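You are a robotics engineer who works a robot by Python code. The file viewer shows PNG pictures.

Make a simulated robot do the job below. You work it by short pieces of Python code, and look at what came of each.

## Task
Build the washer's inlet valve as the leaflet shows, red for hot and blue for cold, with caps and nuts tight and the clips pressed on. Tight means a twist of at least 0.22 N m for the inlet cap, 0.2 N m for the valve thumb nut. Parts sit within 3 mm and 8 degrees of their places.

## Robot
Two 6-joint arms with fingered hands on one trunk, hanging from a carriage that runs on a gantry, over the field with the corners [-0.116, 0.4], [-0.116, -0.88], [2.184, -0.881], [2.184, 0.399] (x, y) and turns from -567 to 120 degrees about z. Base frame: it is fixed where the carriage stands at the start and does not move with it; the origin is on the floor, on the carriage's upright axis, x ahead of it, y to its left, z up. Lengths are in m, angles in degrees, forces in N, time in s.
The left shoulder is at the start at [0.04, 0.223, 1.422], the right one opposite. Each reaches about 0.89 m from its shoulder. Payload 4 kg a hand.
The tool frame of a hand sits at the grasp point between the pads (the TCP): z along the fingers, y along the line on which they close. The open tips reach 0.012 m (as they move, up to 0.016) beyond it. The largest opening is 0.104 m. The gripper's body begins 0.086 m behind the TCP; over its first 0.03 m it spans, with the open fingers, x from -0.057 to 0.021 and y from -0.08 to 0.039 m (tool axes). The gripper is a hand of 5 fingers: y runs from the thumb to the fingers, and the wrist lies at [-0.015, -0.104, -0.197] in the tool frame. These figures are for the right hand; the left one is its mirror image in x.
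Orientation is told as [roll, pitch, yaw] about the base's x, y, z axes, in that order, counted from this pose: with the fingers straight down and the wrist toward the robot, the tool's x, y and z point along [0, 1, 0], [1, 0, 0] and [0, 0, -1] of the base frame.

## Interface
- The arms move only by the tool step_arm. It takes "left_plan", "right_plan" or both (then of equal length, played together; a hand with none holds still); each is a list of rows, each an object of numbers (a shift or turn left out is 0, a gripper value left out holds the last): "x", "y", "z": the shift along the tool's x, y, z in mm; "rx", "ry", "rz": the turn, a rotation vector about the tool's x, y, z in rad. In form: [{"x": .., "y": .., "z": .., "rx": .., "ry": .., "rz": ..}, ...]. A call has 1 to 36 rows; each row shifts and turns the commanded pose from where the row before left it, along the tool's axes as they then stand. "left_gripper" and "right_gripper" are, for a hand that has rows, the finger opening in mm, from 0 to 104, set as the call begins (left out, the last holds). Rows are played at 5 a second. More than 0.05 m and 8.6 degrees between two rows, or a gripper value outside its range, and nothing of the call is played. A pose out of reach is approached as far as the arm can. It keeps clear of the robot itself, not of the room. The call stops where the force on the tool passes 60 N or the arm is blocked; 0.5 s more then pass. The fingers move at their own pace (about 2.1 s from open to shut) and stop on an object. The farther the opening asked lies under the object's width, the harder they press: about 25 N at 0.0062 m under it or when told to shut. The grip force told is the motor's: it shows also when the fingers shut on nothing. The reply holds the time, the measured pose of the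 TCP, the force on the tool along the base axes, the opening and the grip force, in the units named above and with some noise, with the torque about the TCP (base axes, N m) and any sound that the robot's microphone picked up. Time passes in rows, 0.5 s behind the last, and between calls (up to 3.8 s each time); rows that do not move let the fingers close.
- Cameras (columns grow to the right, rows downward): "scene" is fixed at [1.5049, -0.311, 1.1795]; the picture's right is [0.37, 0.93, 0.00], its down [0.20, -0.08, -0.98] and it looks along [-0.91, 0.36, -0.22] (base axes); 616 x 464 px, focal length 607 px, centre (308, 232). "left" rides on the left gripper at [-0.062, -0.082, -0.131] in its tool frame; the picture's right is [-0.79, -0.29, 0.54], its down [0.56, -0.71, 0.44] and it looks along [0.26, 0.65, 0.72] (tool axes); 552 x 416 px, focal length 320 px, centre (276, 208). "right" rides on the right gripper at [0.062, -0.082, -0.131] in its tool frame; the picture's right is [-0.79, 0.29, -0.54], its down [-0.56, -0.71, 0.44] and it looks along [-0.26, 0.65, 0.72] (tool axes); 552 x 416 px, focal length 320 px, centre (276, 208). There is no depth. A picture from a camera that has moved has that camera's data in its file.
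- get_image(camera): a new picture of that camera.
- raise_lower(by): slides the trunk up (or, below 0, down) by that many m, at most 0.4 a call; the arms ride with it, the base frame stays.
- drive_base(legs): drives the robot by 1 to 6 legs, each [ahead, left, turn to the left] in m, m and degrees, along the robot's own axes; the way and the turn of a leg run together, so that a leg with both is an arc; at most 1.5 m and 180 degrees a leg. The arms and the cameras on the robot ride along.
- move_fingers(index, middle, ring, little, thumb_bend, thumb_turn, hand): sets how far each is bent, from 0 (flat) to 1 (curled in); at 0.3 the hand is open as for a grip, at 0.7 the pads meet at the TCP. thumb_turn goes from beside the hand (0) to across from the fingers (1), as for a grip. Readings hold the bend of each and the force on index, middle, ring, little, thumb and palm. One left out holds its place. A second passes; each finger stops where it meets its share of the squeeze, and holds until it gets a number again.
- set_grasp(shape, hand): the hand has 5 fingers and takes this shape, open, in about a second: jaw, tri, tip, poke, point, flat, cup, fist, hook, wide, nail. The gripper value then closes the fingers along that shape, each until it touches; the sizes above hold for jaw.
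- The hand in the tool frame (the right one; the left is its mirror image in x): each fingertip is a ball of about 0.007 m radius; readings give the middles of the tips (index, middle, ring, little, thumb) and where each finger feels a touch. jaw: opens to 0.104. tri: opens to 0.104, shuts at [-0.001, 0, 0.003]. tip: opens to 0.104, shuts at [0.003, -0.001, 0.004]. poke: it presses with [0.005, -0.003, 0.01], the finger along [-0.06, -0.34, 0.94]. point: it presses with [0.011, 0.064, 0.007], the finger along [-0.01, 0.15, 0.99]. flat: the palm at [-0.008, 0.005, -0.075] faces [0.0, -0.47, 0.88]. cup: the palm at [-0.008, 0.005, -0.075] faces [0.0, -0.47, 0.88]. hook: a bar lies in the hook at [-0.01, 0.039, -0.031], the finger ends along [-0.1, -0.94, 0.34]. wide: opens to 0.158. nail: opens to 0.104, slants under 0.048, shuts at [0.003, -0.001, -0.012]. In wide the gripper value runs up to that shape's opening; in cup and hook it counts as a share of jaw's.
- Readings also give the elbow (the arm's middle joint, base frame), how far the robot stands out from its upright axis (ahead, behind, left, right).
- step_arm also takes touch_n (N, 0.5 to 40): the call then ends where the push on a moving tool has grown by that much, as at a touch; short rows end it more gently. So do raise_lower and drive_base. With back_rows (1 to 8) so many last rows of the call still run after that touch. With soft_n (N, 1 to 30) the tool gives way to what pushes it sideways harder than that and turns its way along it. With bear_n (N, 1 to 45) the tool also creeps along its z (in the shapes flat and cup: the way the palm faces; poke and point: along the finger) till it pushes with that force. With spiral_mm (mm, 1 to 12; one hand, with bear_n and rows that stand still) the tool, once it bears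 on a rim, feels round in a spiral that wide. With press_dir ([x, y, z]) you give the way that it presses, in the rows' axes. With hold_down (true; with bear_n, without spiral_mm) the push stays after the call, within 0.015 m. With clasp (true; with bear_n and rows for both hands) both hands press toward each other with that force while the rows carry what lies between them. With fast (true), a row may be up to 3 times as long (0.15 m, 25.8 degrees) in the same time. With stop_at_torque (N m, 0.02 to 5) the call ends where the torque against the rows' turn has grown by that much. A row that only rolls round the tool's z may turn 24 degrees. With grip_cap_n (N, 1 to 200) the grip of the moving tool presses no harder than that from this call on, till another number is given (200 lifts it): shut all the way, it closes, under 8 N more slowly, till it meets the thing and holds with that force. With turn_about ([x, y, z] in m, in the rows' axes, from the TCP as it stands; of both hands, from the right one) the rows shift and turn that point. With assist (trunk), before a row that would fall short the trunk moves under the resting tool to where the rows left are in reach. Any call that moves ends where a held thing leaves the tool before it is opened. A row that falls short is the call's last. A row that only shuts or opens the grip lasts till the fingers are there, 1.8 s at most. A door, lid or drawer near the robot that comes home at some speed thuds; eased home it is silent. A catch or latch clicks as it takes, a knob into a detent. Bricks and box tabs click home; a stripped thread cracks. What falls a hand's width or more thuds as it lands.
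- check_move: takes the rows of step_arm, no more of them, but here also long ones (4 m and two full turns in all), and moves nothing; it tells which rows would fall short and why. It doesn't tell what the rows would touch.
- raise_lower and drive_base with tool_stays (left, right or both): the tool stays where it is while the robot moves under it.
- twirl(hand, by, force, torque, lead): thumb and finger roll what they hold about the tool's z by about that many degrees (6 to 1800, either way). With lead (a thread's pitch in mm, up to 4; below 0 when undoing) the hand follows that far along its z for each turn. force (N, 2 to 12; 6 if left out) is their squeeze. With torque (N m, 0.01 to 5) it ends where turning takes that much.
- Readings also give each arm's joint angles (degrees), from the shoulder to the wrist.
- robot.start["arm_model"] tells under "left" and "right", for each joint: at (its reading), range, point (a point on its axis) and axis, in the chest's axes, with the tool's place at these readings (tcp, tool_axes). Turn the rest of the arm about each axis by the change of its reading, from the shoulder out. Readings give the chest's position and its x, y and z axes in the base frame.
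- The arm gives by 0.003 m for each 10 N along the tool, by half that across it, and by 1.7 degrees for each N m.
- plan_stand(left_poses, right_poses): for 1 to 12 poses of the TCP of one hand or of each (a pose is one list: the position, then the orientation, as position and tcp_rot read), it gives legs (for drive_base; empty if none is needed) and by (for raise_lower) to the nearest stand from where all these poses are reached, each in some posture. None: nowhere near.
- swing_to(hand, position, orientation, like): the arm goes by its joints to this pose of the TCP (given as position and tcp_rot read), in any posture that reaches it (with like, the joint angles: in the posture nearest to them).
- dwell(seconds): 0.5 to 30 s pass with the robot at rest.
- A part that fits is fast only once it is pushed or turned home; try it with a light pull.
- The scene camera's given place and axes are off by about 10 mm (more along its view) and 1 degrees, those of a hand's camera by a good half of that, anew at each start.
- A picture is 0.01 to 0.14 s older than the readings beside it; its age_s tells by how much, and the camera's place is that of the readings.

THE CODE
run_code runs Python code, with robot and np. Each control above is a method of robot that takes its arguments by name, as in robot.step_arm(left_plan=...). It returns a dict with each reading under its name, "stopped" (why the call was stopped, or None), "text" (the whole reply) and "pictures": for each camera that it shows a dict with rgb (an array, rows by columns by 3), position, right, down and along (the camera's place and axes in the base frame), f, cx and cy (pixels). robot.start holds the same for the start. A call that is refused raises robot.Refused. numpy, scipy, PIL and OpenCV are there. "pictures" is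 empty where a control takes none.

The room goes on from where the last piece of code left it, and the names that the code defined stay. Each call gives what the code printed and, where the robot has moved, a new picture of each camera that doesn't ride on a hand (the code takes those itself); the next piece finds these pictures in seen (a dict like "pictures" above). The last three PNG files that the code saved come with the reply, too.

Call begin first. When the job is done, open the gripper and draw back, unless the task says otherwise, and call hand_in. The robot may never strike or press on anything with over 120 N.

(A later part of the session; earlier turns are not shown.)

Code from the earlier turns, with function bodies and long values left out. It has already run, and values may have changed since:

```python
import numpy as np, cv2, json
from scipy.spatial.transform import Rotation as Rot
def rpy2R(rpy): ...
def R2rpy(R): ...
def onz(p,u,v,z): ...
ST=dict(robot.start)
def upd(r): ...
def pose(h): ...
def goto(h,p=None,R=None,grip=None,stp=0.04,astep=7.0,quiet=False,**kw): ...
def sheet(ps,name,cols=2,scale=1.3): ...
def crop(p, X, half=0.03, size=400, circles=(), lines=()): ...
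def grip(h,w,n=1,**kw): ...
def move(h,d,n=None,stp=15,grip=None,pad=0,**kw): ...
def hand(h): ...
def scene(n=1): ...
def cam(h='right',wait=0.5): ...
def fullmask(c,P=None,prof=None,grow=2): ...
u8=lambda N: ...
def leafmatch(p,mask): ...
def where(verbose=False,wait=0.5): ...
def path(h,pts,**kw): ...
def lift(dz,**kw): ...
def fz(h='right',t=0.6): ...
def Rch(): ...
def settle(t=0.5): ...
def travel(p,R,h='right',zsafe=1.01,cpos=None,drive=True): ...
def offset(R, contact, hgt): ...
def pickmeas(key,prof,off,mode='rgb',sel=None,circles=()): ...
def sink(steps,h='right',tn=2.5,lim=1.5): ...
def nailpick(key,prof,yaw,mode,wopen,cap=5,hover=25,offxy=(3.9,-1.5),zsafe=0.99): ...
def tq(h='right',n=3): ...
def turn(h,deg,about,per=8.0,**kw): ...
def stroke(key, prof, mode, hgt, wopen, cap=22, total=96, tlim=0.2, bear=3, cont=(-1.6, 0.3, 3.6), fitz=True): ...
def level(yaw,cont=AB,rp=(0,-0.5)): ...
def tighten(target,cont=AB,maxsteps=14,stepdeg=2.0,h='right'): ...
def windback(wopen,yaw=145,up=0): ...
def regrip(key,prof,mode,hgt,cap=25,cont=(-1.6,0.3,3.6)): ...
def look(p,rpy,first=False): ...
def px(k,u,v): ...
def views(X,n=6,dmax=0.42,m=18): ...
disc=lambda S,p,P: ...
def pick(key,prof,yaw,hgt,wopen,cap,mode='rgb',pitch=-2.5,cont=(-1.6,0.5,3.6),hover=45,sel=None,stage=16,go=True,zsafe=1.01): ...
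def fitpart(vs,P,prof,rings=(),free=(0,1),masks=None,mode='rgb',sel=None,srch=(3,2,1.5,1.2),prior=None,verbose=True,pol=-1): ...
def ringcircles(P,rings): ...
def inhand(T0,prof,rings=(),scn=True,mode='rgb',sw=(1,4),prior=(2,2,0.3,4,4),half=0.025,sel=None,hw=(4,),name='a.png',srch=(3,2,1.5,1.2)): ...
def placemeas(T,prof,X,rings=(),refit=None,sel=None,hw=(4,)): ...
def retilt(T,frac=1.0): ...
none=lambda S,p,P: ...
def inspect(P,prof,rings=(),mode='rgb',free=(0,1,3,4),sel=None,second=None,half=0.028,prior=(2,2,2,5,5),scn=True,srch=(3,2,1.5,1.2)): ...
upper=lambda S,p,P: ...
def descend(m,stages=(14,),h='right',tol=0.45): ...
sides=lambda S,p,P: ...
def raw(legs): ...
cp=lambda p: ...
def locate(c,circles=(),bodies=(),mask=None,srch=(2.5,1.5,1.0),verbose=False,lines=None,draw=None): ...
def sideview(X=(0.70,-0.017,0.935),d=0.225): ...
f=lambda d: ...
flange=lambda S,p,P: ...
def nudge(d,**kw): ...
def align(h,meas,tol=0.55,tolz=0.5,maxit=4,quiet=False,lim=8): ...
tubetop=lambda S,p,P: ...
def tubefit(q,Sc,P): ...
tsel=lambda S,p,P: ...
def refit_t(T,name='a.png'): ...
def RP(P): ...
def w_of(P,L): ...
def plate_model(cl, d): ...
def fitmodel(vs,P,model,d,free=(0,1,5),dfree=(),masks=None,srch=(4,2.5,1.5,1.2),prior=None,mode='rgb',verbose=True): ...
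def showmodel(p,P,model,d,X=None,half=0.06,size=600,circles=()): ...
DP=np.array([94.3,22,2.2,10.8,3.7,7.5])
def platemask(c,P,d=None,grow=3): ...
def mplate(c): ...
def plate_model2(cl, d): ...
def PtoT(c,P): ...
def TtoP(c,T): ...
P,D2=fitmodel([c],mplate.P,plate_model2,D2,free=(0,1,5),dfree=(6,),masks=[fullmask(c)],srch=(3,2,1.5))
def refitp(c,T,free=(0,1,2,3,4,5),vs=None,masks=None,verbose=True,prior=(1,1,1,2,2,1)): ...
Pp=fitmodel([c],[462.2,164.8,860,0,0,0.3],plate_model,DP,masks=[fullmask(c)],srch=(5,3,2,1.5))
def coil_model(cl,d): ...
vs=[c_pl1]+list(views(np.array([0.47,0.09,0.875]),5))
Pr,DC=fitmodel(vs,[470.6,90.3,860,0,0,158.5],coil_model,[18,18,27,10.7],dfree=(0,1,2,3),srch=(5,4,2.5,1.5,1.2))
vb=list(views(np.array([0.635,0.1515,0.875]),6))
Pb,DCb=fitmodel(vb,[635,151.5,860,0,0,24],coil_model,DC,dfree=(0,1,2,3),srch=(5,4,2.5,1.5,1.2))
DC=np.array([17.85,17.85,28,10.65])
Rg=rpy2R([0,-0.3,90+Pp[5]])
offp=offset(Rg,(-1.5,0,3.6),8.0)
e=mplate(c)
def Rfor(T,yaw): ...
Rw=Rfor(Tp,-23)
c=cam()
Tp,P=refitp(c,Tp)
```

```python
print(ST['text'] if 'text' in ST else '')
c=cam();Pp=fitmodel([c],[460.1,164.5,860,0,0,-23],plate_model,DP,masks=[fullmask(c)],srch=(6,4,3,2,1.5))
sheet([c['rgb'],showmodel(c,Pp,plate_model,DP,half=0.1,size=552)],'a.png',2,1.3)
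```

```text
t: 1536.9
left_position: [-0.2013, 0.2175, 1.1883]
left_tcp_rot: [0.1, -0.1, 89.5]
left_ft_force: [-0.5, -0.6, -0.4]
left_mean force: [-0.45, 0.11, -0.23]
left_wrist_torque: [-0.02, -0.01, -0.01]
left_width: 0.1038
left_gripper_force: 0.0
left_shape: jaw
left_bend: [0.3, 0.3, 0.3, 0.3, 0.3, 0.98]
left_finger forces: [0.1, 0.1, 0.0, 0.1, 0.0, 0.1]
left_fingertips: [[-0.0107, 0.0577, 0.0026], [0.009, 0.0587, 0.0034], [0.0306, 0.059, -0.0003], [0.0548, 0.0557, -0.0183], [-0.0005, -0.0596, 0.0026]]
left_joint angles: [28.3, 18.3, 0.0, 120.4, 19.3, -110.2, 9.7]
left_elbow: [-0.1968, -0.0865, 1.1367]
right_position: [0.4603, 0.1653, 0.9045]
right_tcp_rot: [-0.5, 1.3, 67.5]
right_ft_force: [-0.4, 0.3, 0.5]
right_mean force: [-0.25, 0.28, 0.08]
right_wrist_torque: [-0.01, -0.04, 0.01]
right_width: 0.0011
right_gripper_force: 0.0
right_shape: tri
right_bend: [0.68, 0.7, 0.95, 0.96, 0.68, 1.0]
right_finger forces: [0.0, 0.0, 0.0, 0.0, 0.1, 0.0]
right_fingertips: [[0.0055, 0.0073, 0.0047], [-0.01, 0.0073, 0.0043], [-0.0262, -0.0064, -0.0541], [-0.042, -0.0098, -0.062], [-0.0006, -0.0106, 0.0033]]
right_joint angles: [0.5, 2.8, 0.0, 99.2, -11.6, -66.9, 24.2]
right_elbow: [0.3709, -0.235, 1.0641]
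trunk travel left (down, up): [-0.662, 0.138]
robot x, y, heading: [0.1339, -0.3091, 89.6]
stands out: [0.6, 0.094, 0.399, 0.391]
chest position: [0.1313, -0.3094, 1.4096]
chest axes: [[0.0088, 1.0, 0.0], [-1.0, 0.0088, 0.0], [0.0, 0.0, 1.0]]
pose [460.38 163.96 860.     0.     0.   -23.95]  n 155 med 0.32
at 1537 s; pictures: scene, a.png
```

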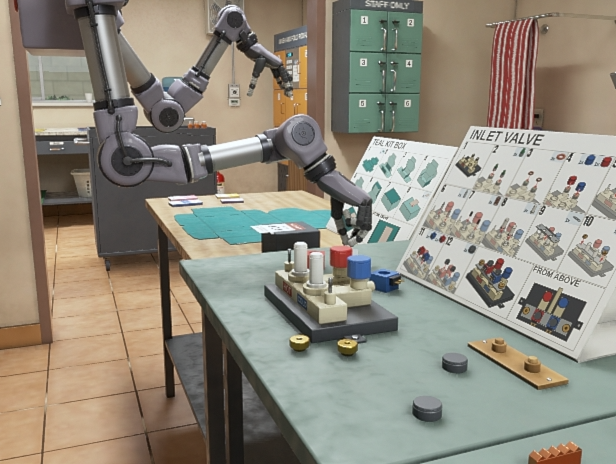

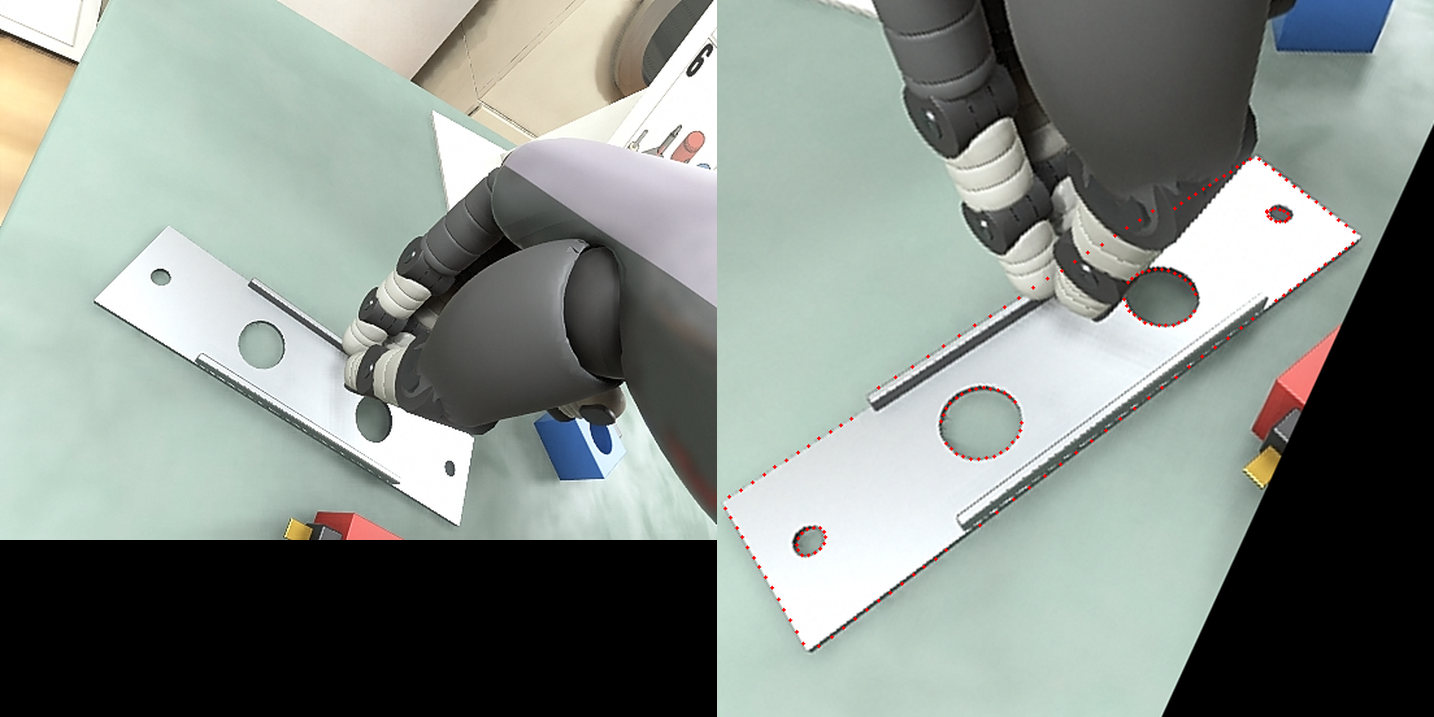

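```python
lift(25)
upd(robot.set_grasp(shape='nail',hand='right'))
ims=[]
for w in (60,52,46,40,34):
    grip('right',w,4);settle();hand('right');print(ST['right_bend'],ST['right_fingertips'])
    c=cam();S=scene(2);ims+=[crop(c,c['pf'],0.05,350),crop(S,c['pf']+[0,0,0.01],0.06,350)]
sheet(ims[0::2]+ims[1::2],'a.png',5,1)
```

```text
right w 0.0603 g 0.0 ff [0.0, 0.0, 0.0, 0.0, 0.0, 0.0] tips [[9.0, 36.3, -4.4], [-10.3, -3.6, -45.8], [-0.3, -38.8, -4.9]] F [-0.7, -0.1, -0.7] stop None []
[0.51, 0.93, 0.95, 0.96, 0.38, 1.0] [[0.009, 0.0363, -0.0044], [-0.0103, -0.0036, -0.0458], [-0.0257, -0.0075, -0.0542], [-0.0423, -0.0101, -0.0612], [-0.0003, -0.0388, -0.0049]]
right w 0.0521 g 0.0 ff [0.1, 0.0, 0.1, 0.1, 0.0, 0.1] tips [[8.7, 31.8, -9.5], [-10.3, -3.6, -45.8], [0.8, -33.3, -10.3]] F [0.6, -0.5, -0.1] stop None []
[0.57, 0.93, 0.95, 0.96, 0.38, 1.0] [[0.0087, 0.0318, -0.0095], [-0.0103, -0.0036, -0.0458], [-0.0257, -0.0075, -0.0542], [-0.0414, -0.0094, -0.0609], [0.0008, -0.0333, -0.0103]]
right w 0.0437 g 0.1 ff [0.0, 0.0, 0.0, 0.1, 0.0, 0.1] tips [[8.6, 29.7, -12.4], [-10.3, -3.6, -45.8], [1.5, -30.8, -12.8]] F [0.0, 0.3, 0.5] stop None []
[0.61, 0.93, 0.95, 0.96, 0.4, 1.0] [[0.0086, 0.0297, -0.0124], [-0.0103, -0.0036, -0.0458], [-0.0257, -0.0075, -0.0542], [-0.0417, -0.0105, -0.0623], [0.0015, -0.0308, -0.0128]]
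right w 0.0395 g 0.1 ff [0.1, 0.0, 0.1, 0.0, 0.0, 0.1] tips [[7.8, 27.2, -11.9], [-10.3, -3.6, -45.8], [0.8, -28.1, -13.3]] F [0.9, -0.2, -0.4] stop None []
[0.65, 0.93, 0.95, 0.96, 0.42, 1.0] [[0.0078, 0.0272, -0.0119], [-0.0103, -0.0036, -0.0458], [-0.0257, -0.0075, -0.0542], [-0.0417, -0.0105, -0.0623], [0.0008, -0.0281, -0.0133]]
right w 0.0342 g 0.1 ff [0.0, 0.0, 0.1, 0.0, 0.0, 0.0] tips [[8.0, 22.4, -11.9], [-10.3, -3.6, -45.8], [1.0, -25.6, -12.9]] F [-1.2, -0.5, -0.2] stop None []
[0.68, 0.93, 0.95, 0.96, 0.5, 1.0] [[0.008, 0.0224, -0.0119], [-0.0103, -0.0036, -0.0458], [-0.0257, -0.0075, -0.0542], [-0.0417, -0.0105, -0.0623], [0.001, -0.0256, -0.0129]]
at 1553 s; pictures: scene, a.png
```

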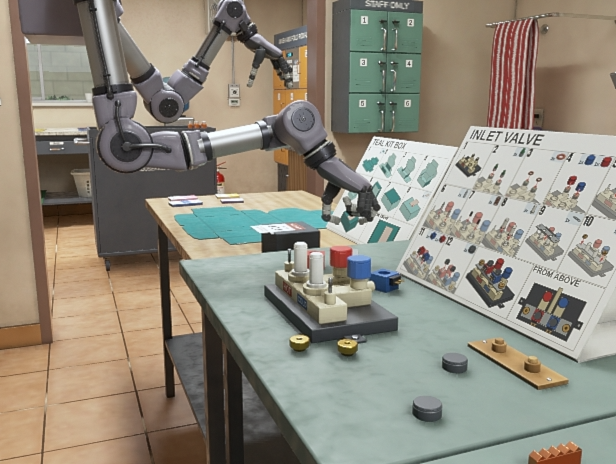

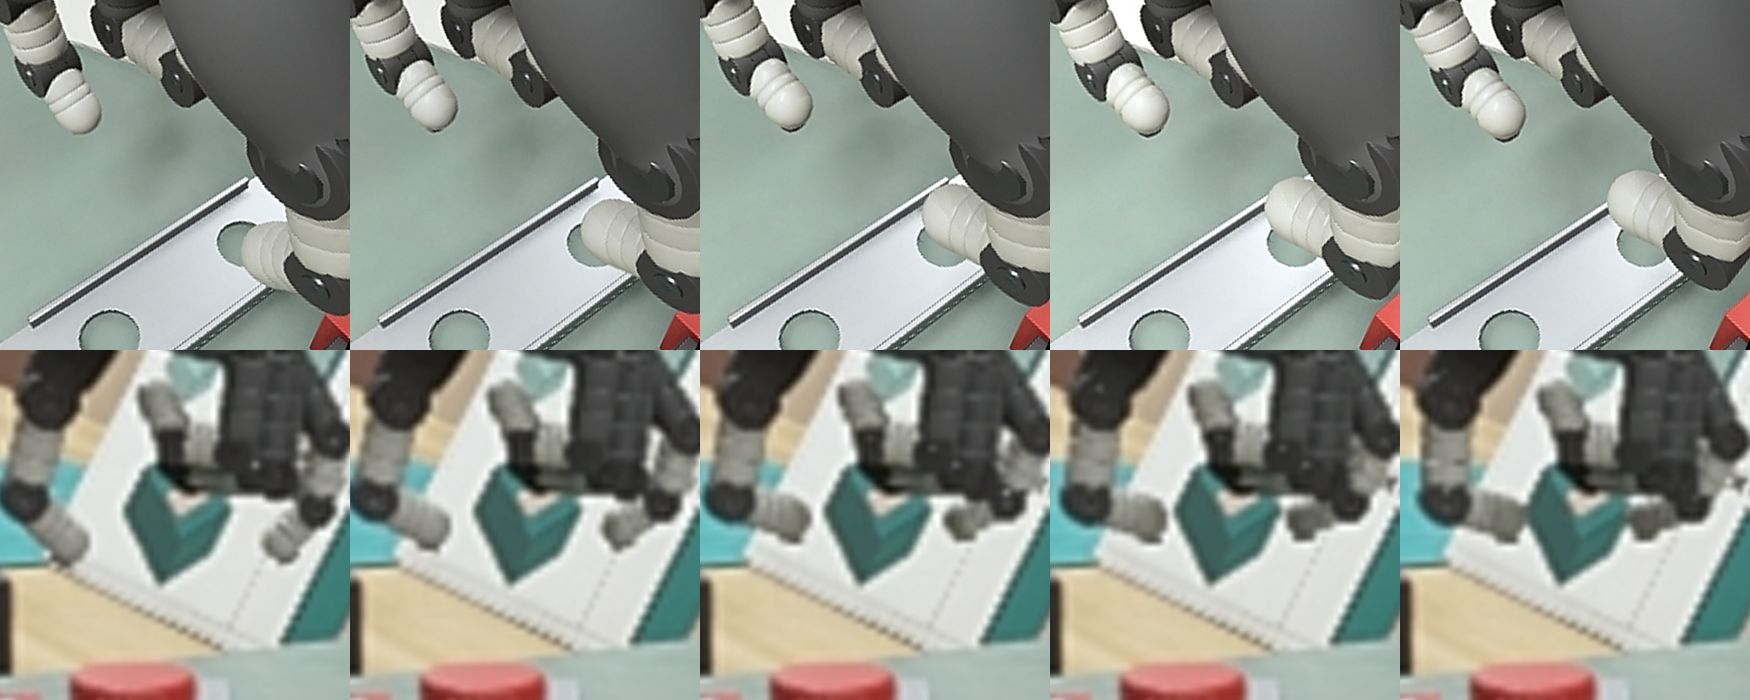

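```python
grip('right',49,4);settle();hand('right')
Rg=rpy2R([0,0,90+Pp[5]-3.5]);offp=np.array([4.8,-0.5,-4.5])
settle();goto('right',(Pp[:3]-Rg@offp+[0,0,16])/1000,Rg,stp=0.02);settle()
for i in range(2):
    c=cam();e=mplate(c);print(e,R2rpy(c['Rf']))
    nudge(np.where(np.abs(e[:2])<0.55,0,e[:2]))
hand('right')
c=cam();e=mplate(c);print(e)
sheet([c['rgb'],showmodel(c,mplate.P,plate_model,DP,half=0.06,size=552)],'a.png',2,1.3)
```

```text
right w 0.0493 g 0.1 ff [0.0, 0.0, 0.1, 0.0, 0.0, 0.0] tips [[8.9, 31.2, -10.3], [-10.3, -3.6, -45.8], [-0.7, -32.1, -12.2]] F [-0.4, 0.3, -0.4] stop None []
right t 1556.1 p [0.467, 0.1618, 0.8715] rot [0.0, 0.1, 62.7] F [-0.6, -0.4, 0.3] w 0.0493 g 0.1 stop None
pose [460.21 163.59 860.     0.     0.   -24.27]  n 112 med 0.15
[ -2.3043   0.3647 -15.9349] [ 0.021   0.1441 62.719 ]
pose [460.19 163.79 860.     0.     0.   -24.08]  n 103 med 0.21
[ -0.2113   1.1765 -16.9602] [-0.0499  0.1289 62.7701]
right w 0.0495 g 0.1 ff [0.0, 0.1, 0.0, 0.0, 0.0, 0.0] tips [[8.9, 31.2, -10.3], [-10.3, -3.6, -45.8], [0.7, -32.6, -12.2]] F [0.1, -0.7, -0.3] stop None []
pose [460.27 163.53 860.     0.     0.   -24.22]  n 110 med 0.17
[ -0.3573  -0.5453 -15.9613]
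at 1560 s; pictures: scene, a.png
```

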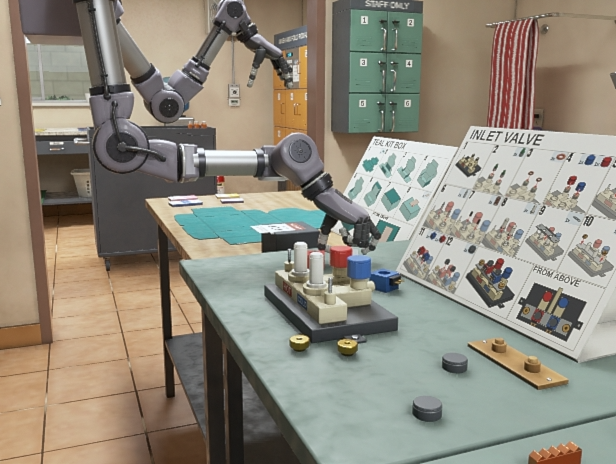

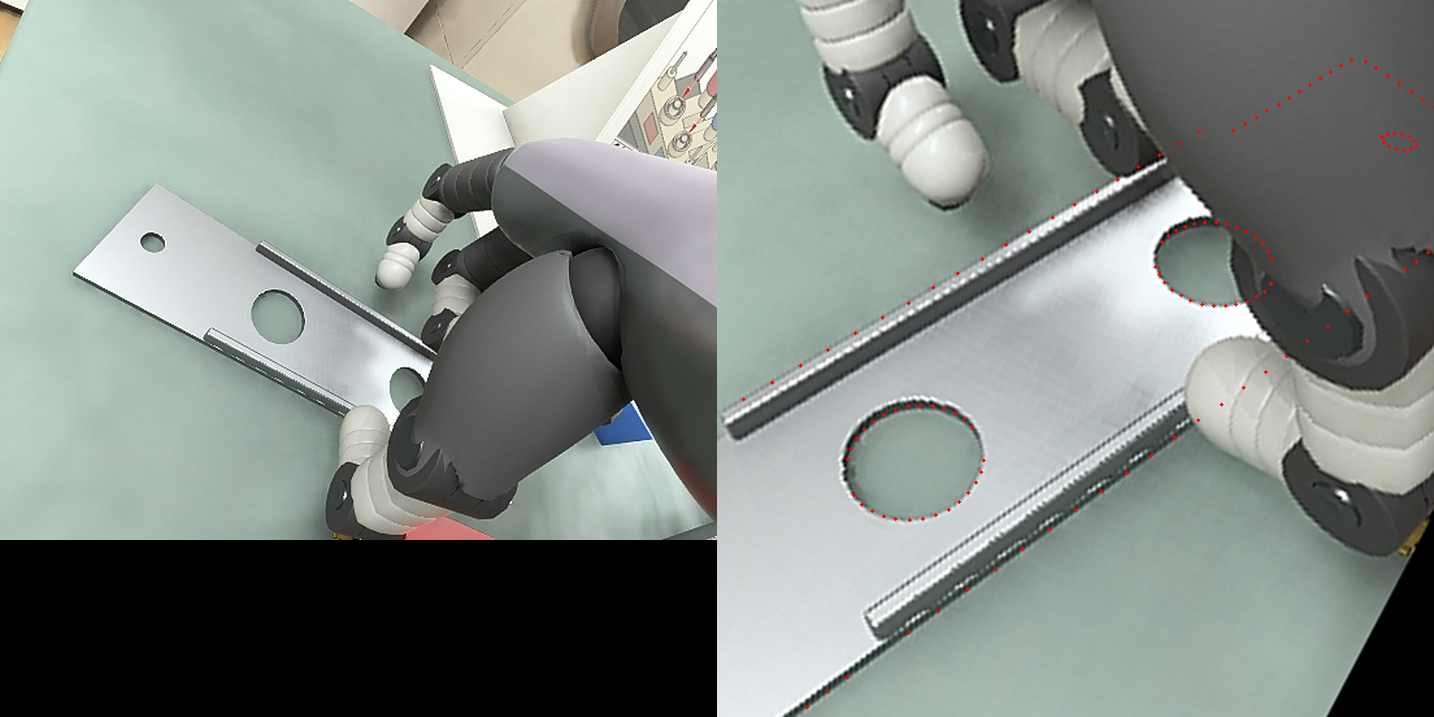

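```python
print('bench left edge', [np.round(onz(c,np.array(uv),0.86)*1000) for uv in ([20,125],[70,40])] if True else '')
Pp=mplate.P.copy();uax=np.array([np.cos(np.radians(Pp[5])),np.sin(np.radians(Pp[5])),0])
off0=offp.copy();offp=off0+Rg.T@(20*uax)
for i in range(2):
    c=cam();e=mplate(c);print(e)
    nudge(np.where(np.abs(e[:2])<0.55,0,e[:2]))
ok=sink([-8,-4,-1.5,-1,-0.7,-0.7,-0.7,-0.7],tn=4,lim=1.0);hand('right')
c=cam();e=mplate(c);print(e)
sheet([c['rgb'],showmodel(c,mplate.P,plate_model,DP,half=0.06,size=552)],'a.png',2,1.3)
```

```text
Traceback (most recent call last):
  File "code144", line 2, in <module>
    print('bench left edge', [np.round(onz(c,np.array(uv),0.86)*1000) for uv in ([20,125],[70,40])] if True else '')
                                       ~~~^^^^^^^^^^^^^^^^^^^^^
TypeError: onz() missing 1 required positional argument: 'z'
at 1560 s; pictures: none, as the robot has not moved
```

```python
print('bench left edge', [np.round(onz(c,*uv,0.86)*1000) for uv in ([2,62],[30,5])])
Pp=mplate.P.copy();uax=np.array([np.cos(np.radians(Pp[5])),np.sin(np.radians(Pp[5])),0])
off0=offp.copy();offp=off0+Rg.T@(20*uax)
for i in range(2):
    c=cam();e=mplate(c);print(e)
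    nudge(np.where(np.abs(e[:2])<0.55,0,e[:2]))
ok=sink([-8,-4,-1.5,-1,-0.7,-0.7,-0.7,-0.7],tn=4,lim=1.0);hand('right')
c=cam();e=mplate(c);print(e)
sheet([c['rgb'],showmodel(c,mplate.P,plate_model,DP,half=0.06,size=552)],'a.png',2,1.3)
```

```text
bench left edge [array([334., 249., 860.]), array([335., 291., 860.])]
pose [460.26 163.54 860.     0.     0.   -24.21]  n 110 med 0.14
[-18.6486   7.5994 -15.9642]
pose [459.53 164.47 860.     0.     0.   -23.87]  n 102 med 0.2
[  0.5559   1.5537 -16.7446]
-8 None [0.4464, 0.1705, 0.8647] [ 0.08 -0.01 -0.26] [0.0, 0.1, 0.0, 0.0, 0.1, 0.0]
-4 None [0.4469, 0.171, 0.8602] [-0.12 -0.24  0.03] [0.0, 0.0, 0.1, 0.1, 0.0, 0.0]
-1.5 None [0.4464, 0.1708, 0.8602] [-0.33  0.29 -0.34] [0.0, 0.0, 0.0, 0.0, 0.0, 0.0]
-1 None [0.4461, 0.1725, 0.8582] [ 0.38  0.03 -0.01] [0.0, 0.1, 0.0, 0.1, 0.0, 0.1]
-0.7 None [0.4461, 0.1725, 0.8582] [ 0.05  0.28 -0.02] [0.0, 0.1, 0.0, 0.0, 0.1, 0.1]
-0.7 None [0.4465, 0.17, 0.8561] [-0.06 -0.38  0.69] [0.4, 0.1, 0.1, 0.1, 0.1, 0.0]
-0.7 None [0.4465, 0.1701, 0.8556] [-0.04 -0.28  1.91] [1.5, 0.0, 0.1, 0.0, 0.0, 0.1]
right w 0.0487 g 0.1 ff [1.5, 0.0, 0.1, 0.0, 0.0, 0.1] tips [[8.9, 30.2, -10.7], [-10.3, -3.6, -45.8], [1.2, -32.8, -13.1]] F [0.1, -0.2, 2.0] stop None ['right_touch: [[0.0123, 0.027, -0.0038], -, -, -, -]']
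pose [459.51 163.73 860.     0.     0.   -24.19]  n 91 med 0.24
[-0.1985 -0.5076  0.3637]
at 1572 s; pictures: scene, a.png
```

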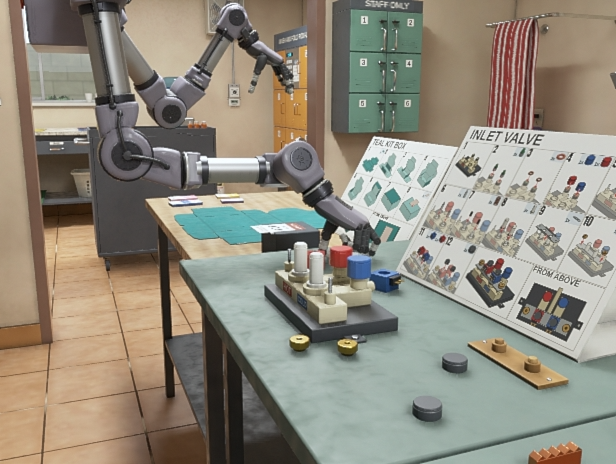

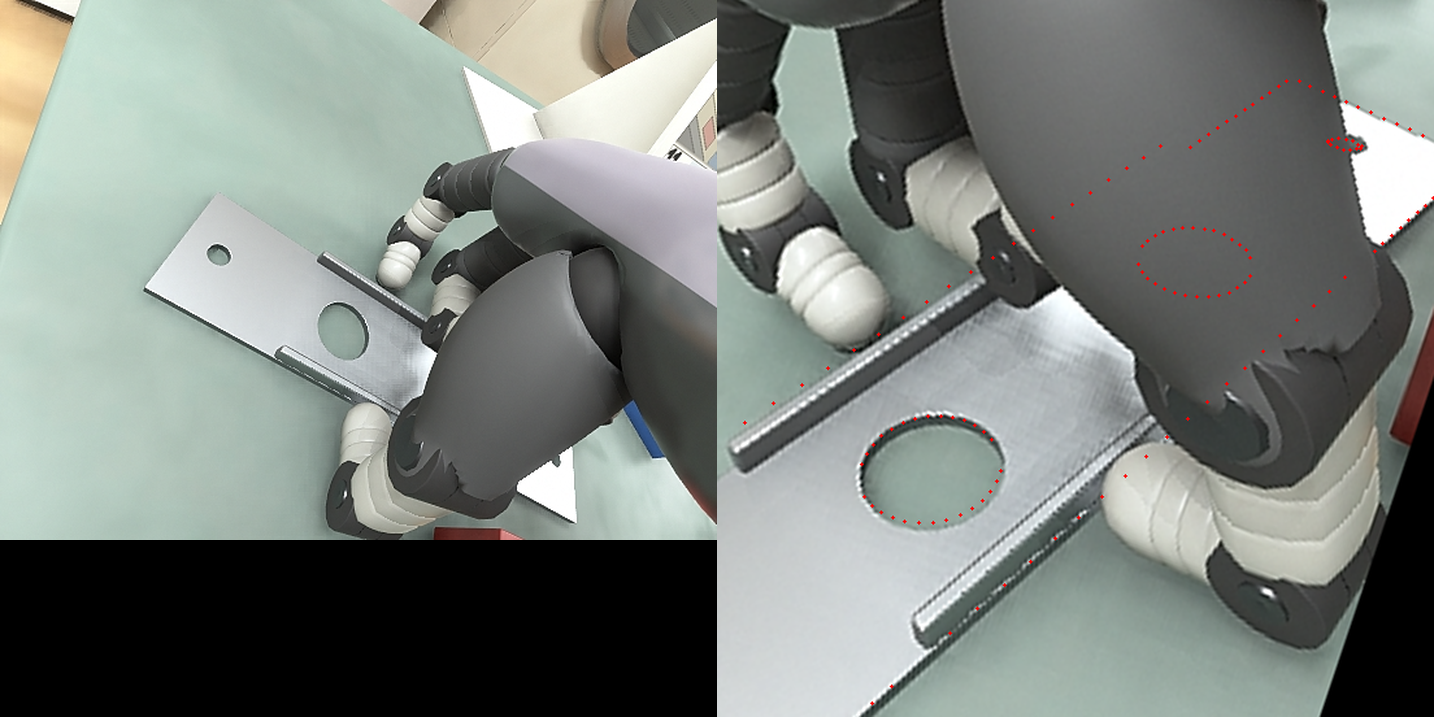

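```python
r=grip('right',0,6,grip_cap_n=5);hand('right')
r=move('right',-18*uax,stp=2.0);hand('right');settle()
grip('right',49,4);hand('right');lift(10)
Pp=Pp+np.r_[-18*uax,0,0,0];c=cam();Pp=fitmodel([c],Pp,plate_model,DP,masks=[fullmask(c)],srch=(6,4,3,2,1.5))
sheet([c['rgb'],showmodel(c,Pp,plate_model,DP,half=0.08,size=552)],'a.png',2,1.3)
```

```text
right w 0.0401 g 5.0 ff [4.7, 0.0, 0.1, 0.0, 4.9, 0.0] tips [[7.9, 25.7, -12.4], [-9.7, -3.9, -55.0], [-0.6, -29.1, -13.5]] F [0.0, 0.2, -0.5] stop None ['right_touch: [[0.0081, 0.0219, -0.0118], -, -, -, [0.0013, -0.022, -0.0133]]']
right w 0.04 g 4.6 ff [5.0, 0.0, 0.1, 0.0, 4.7, 0.1] tips [[7.9, 25.7, -12.4], [-9.3, -3.4, -57.3], [-0.6, -29.1, -13.5]] F [0.2, -0.7, -0.4] stop None ['right_touch: [[0.0082, 0.0217, -0.0115], -, -, -, [0.0003, -0.0228, -0.0134]]']
right w 0.0485 g 0.1 ff [3.1, 0.1, 0.0, 0.0, 0.0, 0.0] tips [[8.8, 30.6, -10.6], [-9.3, -3.4, -57.3], [-0.7, -32.7, -12.9]] F [-1.3, -1.2, 3.1] stop None ['right_touch: [[0.0117, 0.0274, -0.0029], -, -, -, -]']
pose [446.03 173.05 860.     0.     0.   -22.65]  n 108 med 0.47
at 1580 s; pictures: scene, a.png
```

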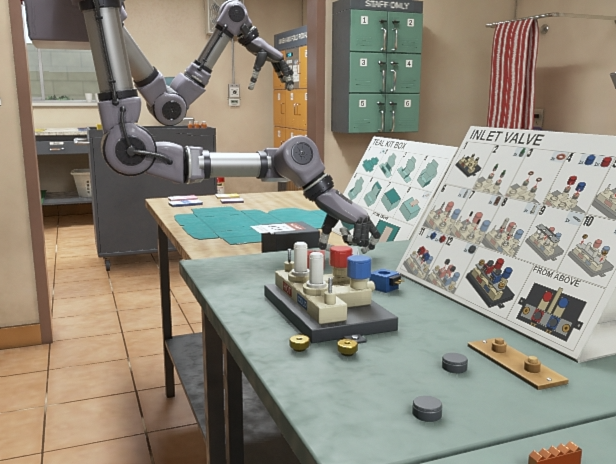

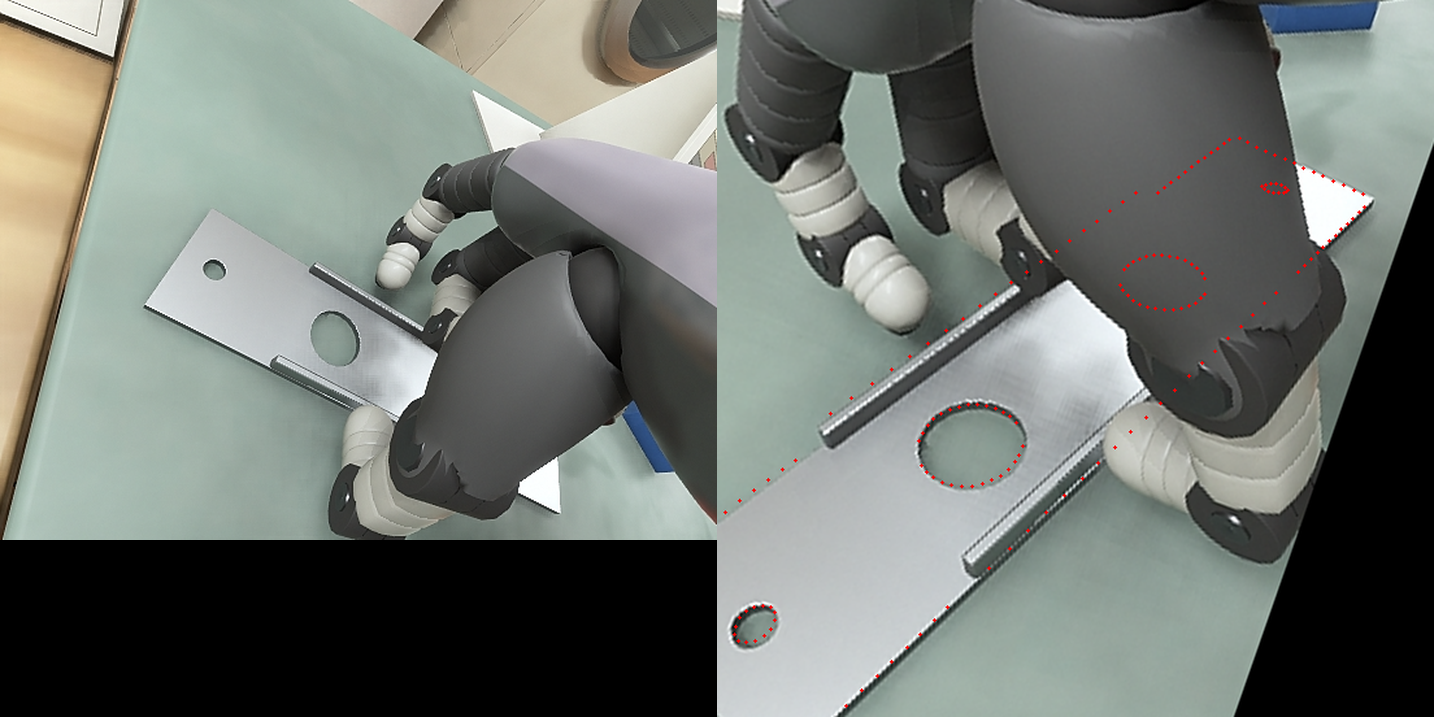

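```python
Pp=fitmodel([c],Pp+[-1,-1,0,0,0,0],plate_model,DP,masks=[fullmask(c)],srch=(4,3,2,1.5))
Rg=rpy2R([0,-1.3,90+Pp[5]-5]);offp=np.array([3.9,-1.2,-5.0])
settle();goto('right',(Pp[:3]-Rg@offp+[0,0,12])/1000,Rg,stp=0.01);settle()
for i in range(3):
    c=cam();e=mplate(c);print(e);Pp=mplate.P
    if np.abs(e[:2]).max()<0.55: break
    nudge(np.where(np.abs(e[:2])<0.55,0,e[:2]))
ok=sink([-7,-2,-1.2,-0.8,-0.8,-0.8,-0.8],tn=5,lim=2.0);hand('right')
c=cam();e=mplate(c);print(e)
sheet([c['rgb'],showmodel(c,mplate.P,plate_model,DP,half=0.06,size=552)],'a.png',2,1.3)
```

```text
pose [445.73 172.52 860.     0.     0.   -22.31]  n 105 med 0.21
right t 1580.9 p [0.4487, 0.1717, 0.8682] rot [0.0, -1.4, 62.9] F [0.2, -0.6, 0.4] w 0.0494 g 0.0 stop None
pose [444.7  172.41 860.     0.     0.   -22.55]  n 100 med 0.18
[  0.7424   0.2734 -12.973 ]
pose [445.51 172.68 860.     0.     0.   -22.51]  n 103 med 0.13
[ -0.2835   0.0781 -12.5821]
-7 None [0.4497, 0.1722, 0.8615] [-0.07  0.06  0.43] [0.0, 0.1, 0.0, 0.1, 0.1, 0.0]
-2 None [0.4488, 0.1721, 0.8579] [ 0.1   0.12 -0.14] [0.0, 0.1, 0.0, 0.1, 0.1, 0.1]
-1.2 None [0.4499, 0.1718, 0.8582] [ 0.31 -0.13  0.14] [0.0, 0.0, 0.0, 0.0, 0.0, 0.0]
-0.8 None [0.4496, 0.1708, 0.8563] [0.15 0.06 0.72] [0.0, 0.0, 0.0, 0.0, 0.1, 0.1]
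-0.8 None [0.4497, 0.1727, 0.8574] [ 0.07 -0.51  2.03] [0.0, 0.0, 0.0, 0.0, 2.2, 0.0]
right w 0.0491 g 0.0 ff [0.0, 0.0, 0.0, 0.0, 2.2, 0.0] tips [[8.8, 30.6, -10.6], [-10.4, -3.6, -47.4], [0.7, -31.8, -11.5]] F [0.7, 0.2, 3.1] stop None ['right_touch: [-, -, -, -, [0.0046, -0.0278, -0.0045]]']
pose [444.73 173.13 860.     0.     0.   -22.6 ]  n 102 med 0.2
[-0.5124  0.0195 -1.6756]
at 1590 s; pictures: scene, a.png
```

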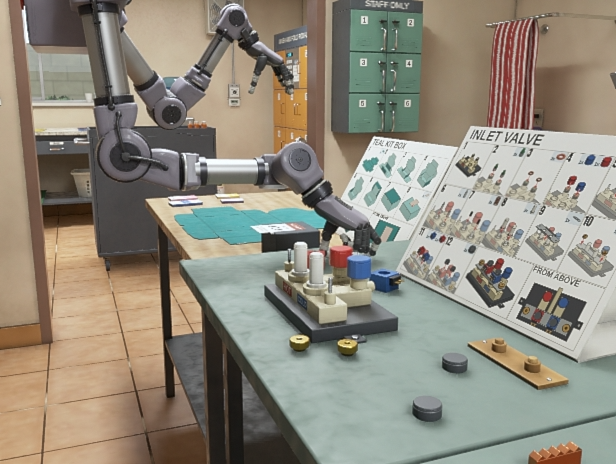

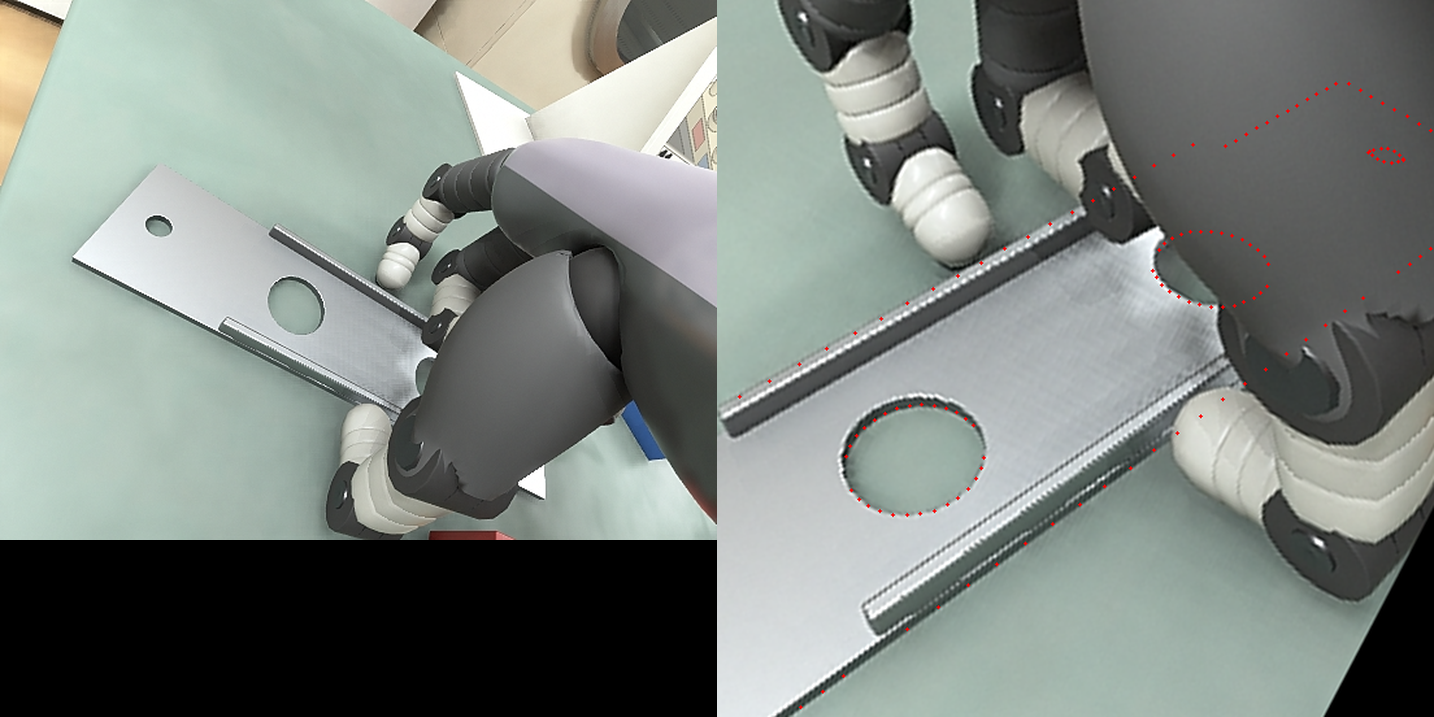

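```python
r=grip('right',0,6,grip_cap_n=1.5);hand('right')
ok=sink([-0.8]*7,tn=8,lim=5.0);hand('right')
c=cam();e=mplate(c);print(e)
r=grip('right',0,6,grip_cap_n=9);hand('right')
c=cam();Tp,P=refitp(c,PtoT(c,mplate.P),free=(0,1,5));print(Tp[0]);hand('right')
sheet([c['rgb'],showmodel(c,P,plate_model2,D2,half=0.06,size=552)],'a.png',2,1.3)
```

```text
right w 0.0406 g 1.3 ff [1.1, 0.0, 0.0, 0.0, 2.1, 0.1] tips [[7.8, 27.8, -11.6], [-10.0, -4.4, -49.4], [-0.4, -29.4, -12.8]] F [-0.5, -1.4, 0.2] stop None ['right_touch: [[0.008, 0.0209, -0.0122], -, -, -, [0.0018, -0.023, -0.0107]]']
-0.8 None [0.4488, 0.1709, 0.8548] [-0.61 -0.09  0.68] [1.1, 0.0, 0.1, 0.0, 2.0, 0.0]
-0.8 None [0.4487, 0.171, 0.8544] [-0.21 -0.56  2.07] [1.3, 0.0, 0.0, 0.1, 3.4, 0.0]
-0.8 None [0.4498, 0.1713, 0.856] [-0.32 -1.16  4.7 ] [1.9, 0.1, 0.1, 0.1, 5.1, 0.0]
-0.8 None [0.4498, 0.1714, 0.8559] [-0.99 -2.25  5.17] [1.9, 0.0, 0.1, 0.1, 5.6, 0.1]
right w 0.0408 g 1.6 ff [1.9, 0.0, 0.1, 0.1, 5.6, 0.1] tips [[8.4, 27.0, -11.9], [-10.0, -4.4, -49.4], [-0.4, -29.4, -12.8]] F [-0.4, -2.4, 4.8] stop None ['right_touch: [[0.01, 0.0216, -0.0085], -, -, -, [0.0028, -0.025, -0.008]]']
pose [445.59 172.75 860.     0.     0.   -22.58]  n 91 med 0.21
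[ 0.0441  0.7726 -0.9112]
right w 0.0394 g 9.1 ff [8.2, 0.0, 0.0, 0.0, 13.0, 0.0] tips [[7.9, 25.4, -12.2], [-9.6, -3.1, -57.9], [-0.6, -28.2, -14.2]] F [-1.8, -1.0, 4.5] stop None ['right_touch: [[0.0077, 0.0214, -0.0118], -, -, -, [0.0004, -0.0233, -0.0104]]']
pose [445.76 173.3  860.    -0.79   0.25 -22.3 ]  n 94 med 0.23
[ 4.2922  0.2037 -4.2611]
right w 0.0393 g 9.2 ff [8.2, 0.0, 0.0, 0.0, 13.0, 0.0] tips [[7.9, 25.4, -12.2], [-9.6, -3.1, -57.9], [-0.6, -28.2, -14.2]] F [-0.8, -1.5, 4.8] stop None ['right_touch: [[0.0079, 0.0205, -0.0119], -, -, -, [0.0011, -0.023, -0.0103]]']
at 1599 s; pictures: scene, a.png
```

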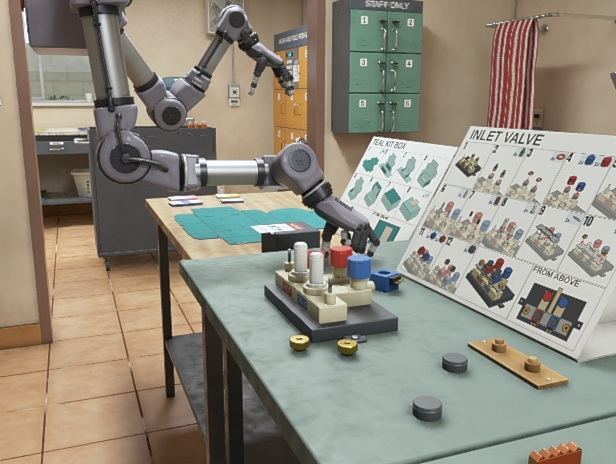

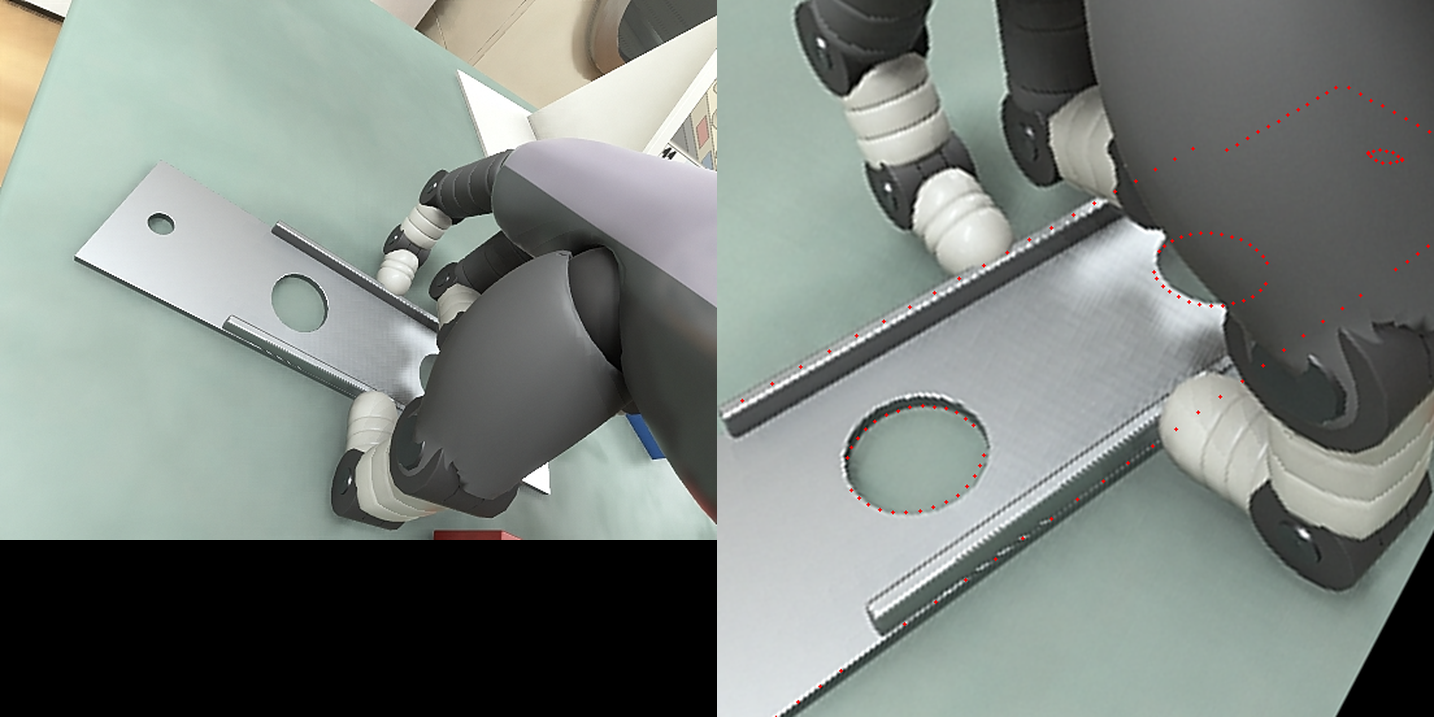

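```python
r=move('right',[0,0,6],stp=0.75);settle();hand('right')
c=cam();Tp,P=refitp(c,Tp);print(Tp[0],fz('right'));hand('right')
settle(2);c=cam();Tp,P=refitp(c,Tp);print(Tp[0],fz('right'));hand('right')
sheet([c['rgb'],showmodel(c,P,plate_model2,D2,half=0.06,size=552)],'a.png',2,1.3)
```

```text
right w 0.0385 g 9.2 ff [7.8, 0.0, 0.0, 0.0, 7.8, 0.0] tips [[7.9, 25.4, -12.2], [-9.6, -3.1, -57.9], [0.3, -28.3, -13.2]] F [0.0, -0.9, -1.2] stop None ['right_touch: [[0.0082, 0.0211, -0.0119], -, -, -, [0.0008, -0.0219, -0.0127]]']
pose [445.24 172.5  862.56   0.34  -1.08 -21.43]  n 93 med 0.15
[ 3.9385  0.01   -4.1676] [ 0.29  0.14 -0.75]
right w 0.0385 g 8.8 ff [7.9, 0.0, 0.1, 0.0, 7.9, 0.1] tips [[7.9, 25.4, -12.2], [-9.6, -3.1, -57.9], [0.3, -28.3, -13.2]] F [-0.1, 0.5, -0.9] stop None ['right_touch: [[0.0086, 0.0212, -0.0117], -, -, -, [-0.0006, -0.0231, -0.0132]]']
pose [445.24 172.52 862.59   0.48  -1.19 -21.44]  n 96 med 0.14
[ 3.9367  0.026  -4.1955] [ 0.3   0.   -0.75]
right w 0.0385 g 8.6 ff [7.7, 0.0, 0.0, 0.0, 8.0, 0.1] tips [[7.9, 25.4, -12.2], [-9.6, -3.1, -57.9], [0.3, -28.3, -13.2]] F [-0.3, -0.1, -0.3] stop None ['right_touch: [[0.0088, 0.0212, -0.0127], -, -, -, [0.0011, -0.0223, -0.0137]]']
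at 1606 s; pictures: scene, a.png
```

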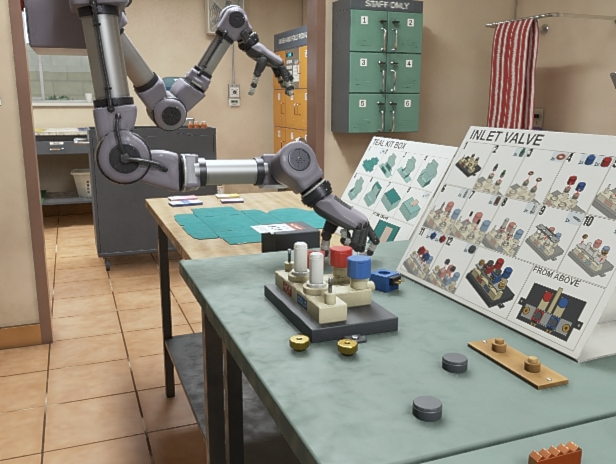

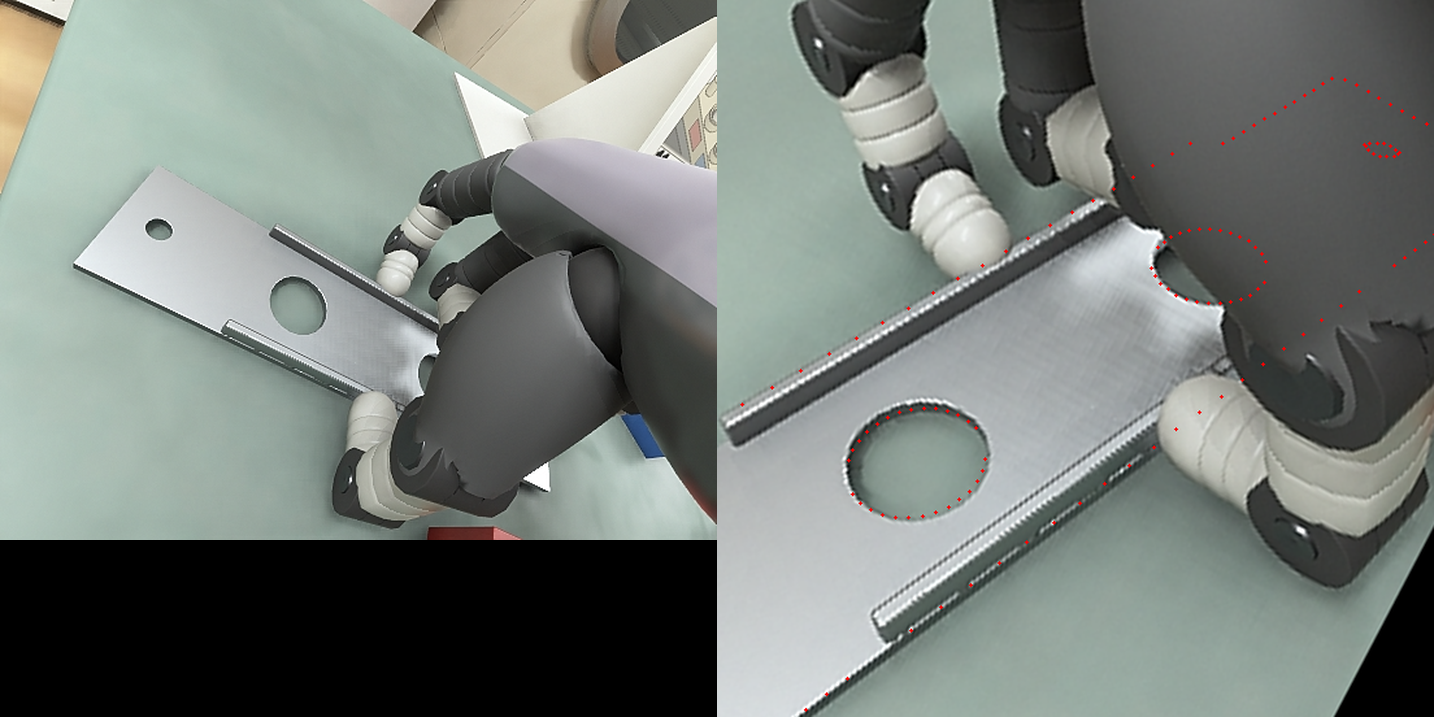

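```python
for dz in (6,12,15):
    r=move('right',[0,0,dz],stp=1.0);settle()
    c=cam();Tp,P=refitp(c,Tp);print(Tp[0],fz('right'));hand('right')
    assert ST['right_width']>0.037 and abs(P[4])<4
sheet([c['rgb'],showmodel(c,P,plate_model2,D2,half=0.1,size=552)],'a.png',2,1.3)
```

```text
pose [445.14 172.23 868.14   0.02  -0.73 -22.48]  n 105 med 0.3
[ 4.0839 -0.7354 -4.2665] [-0.18  0.02 -2.14]
right w 0.0385 g 9.2 ff [8.0, 0.1, 0.0, 0.0, 8.0, 0.1] tips [[7.9, 25.4, -12.2], [-10.0, -3.7, -58.8], [0.7, -28.1, -13.0]] F [-0.2, 0.3, -1.8] stop None ['right_touch: [[0.0083, 0.0207, -0.0113], -, -, -, [0.0015, -0.0222, -0.0117]]']
pose [444.05 172.02 880.12  -0.18  -0.68 -22.5 ]  n 102 med 0.25
[ 4.0749 -0.7405 -4.1727] [ 0.03  0.3  -2.1 ]
right w 0.0385 g 9.5 ff [8.0, 0.0, 0.1, 0.0, 8.0, 0.0] tips [[7.9, 25.4, -12.2], [-10.0, -3.7, -58.8], [0.7, -28.1, -13.0]] F [0.3, -0.1, -1.5] stop None ['right_touch: [[0.0081, 0.0207, -0.0122], -, -, -, [0.0014, -0.0223, -0.0122]]']
pose [444.35 172.99 895.51  -0.15  -0.92 -22.47]  n 100 med 0.24
[ 4.1335 -0.6121 -4.0999] [ 0.23  0.12 -2.03]
right w 0.0385 g 9.5 ff [8.0, 0.0, 0.0, 0.1, 8.0, 0.0] tips [[7.9, 25.4, -12.2], [-10.0, -3.7, -58.8], [0.7, -28.1, -13.0]] F [-0.4, 0.3, -2.1] stop None ['right_touch: [[0.0084, 0.0208, -0.0116], -, -, -, [0.001, -0.0225, -0.0122]]']
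at 1618 s; pictures: scene, a.png
```

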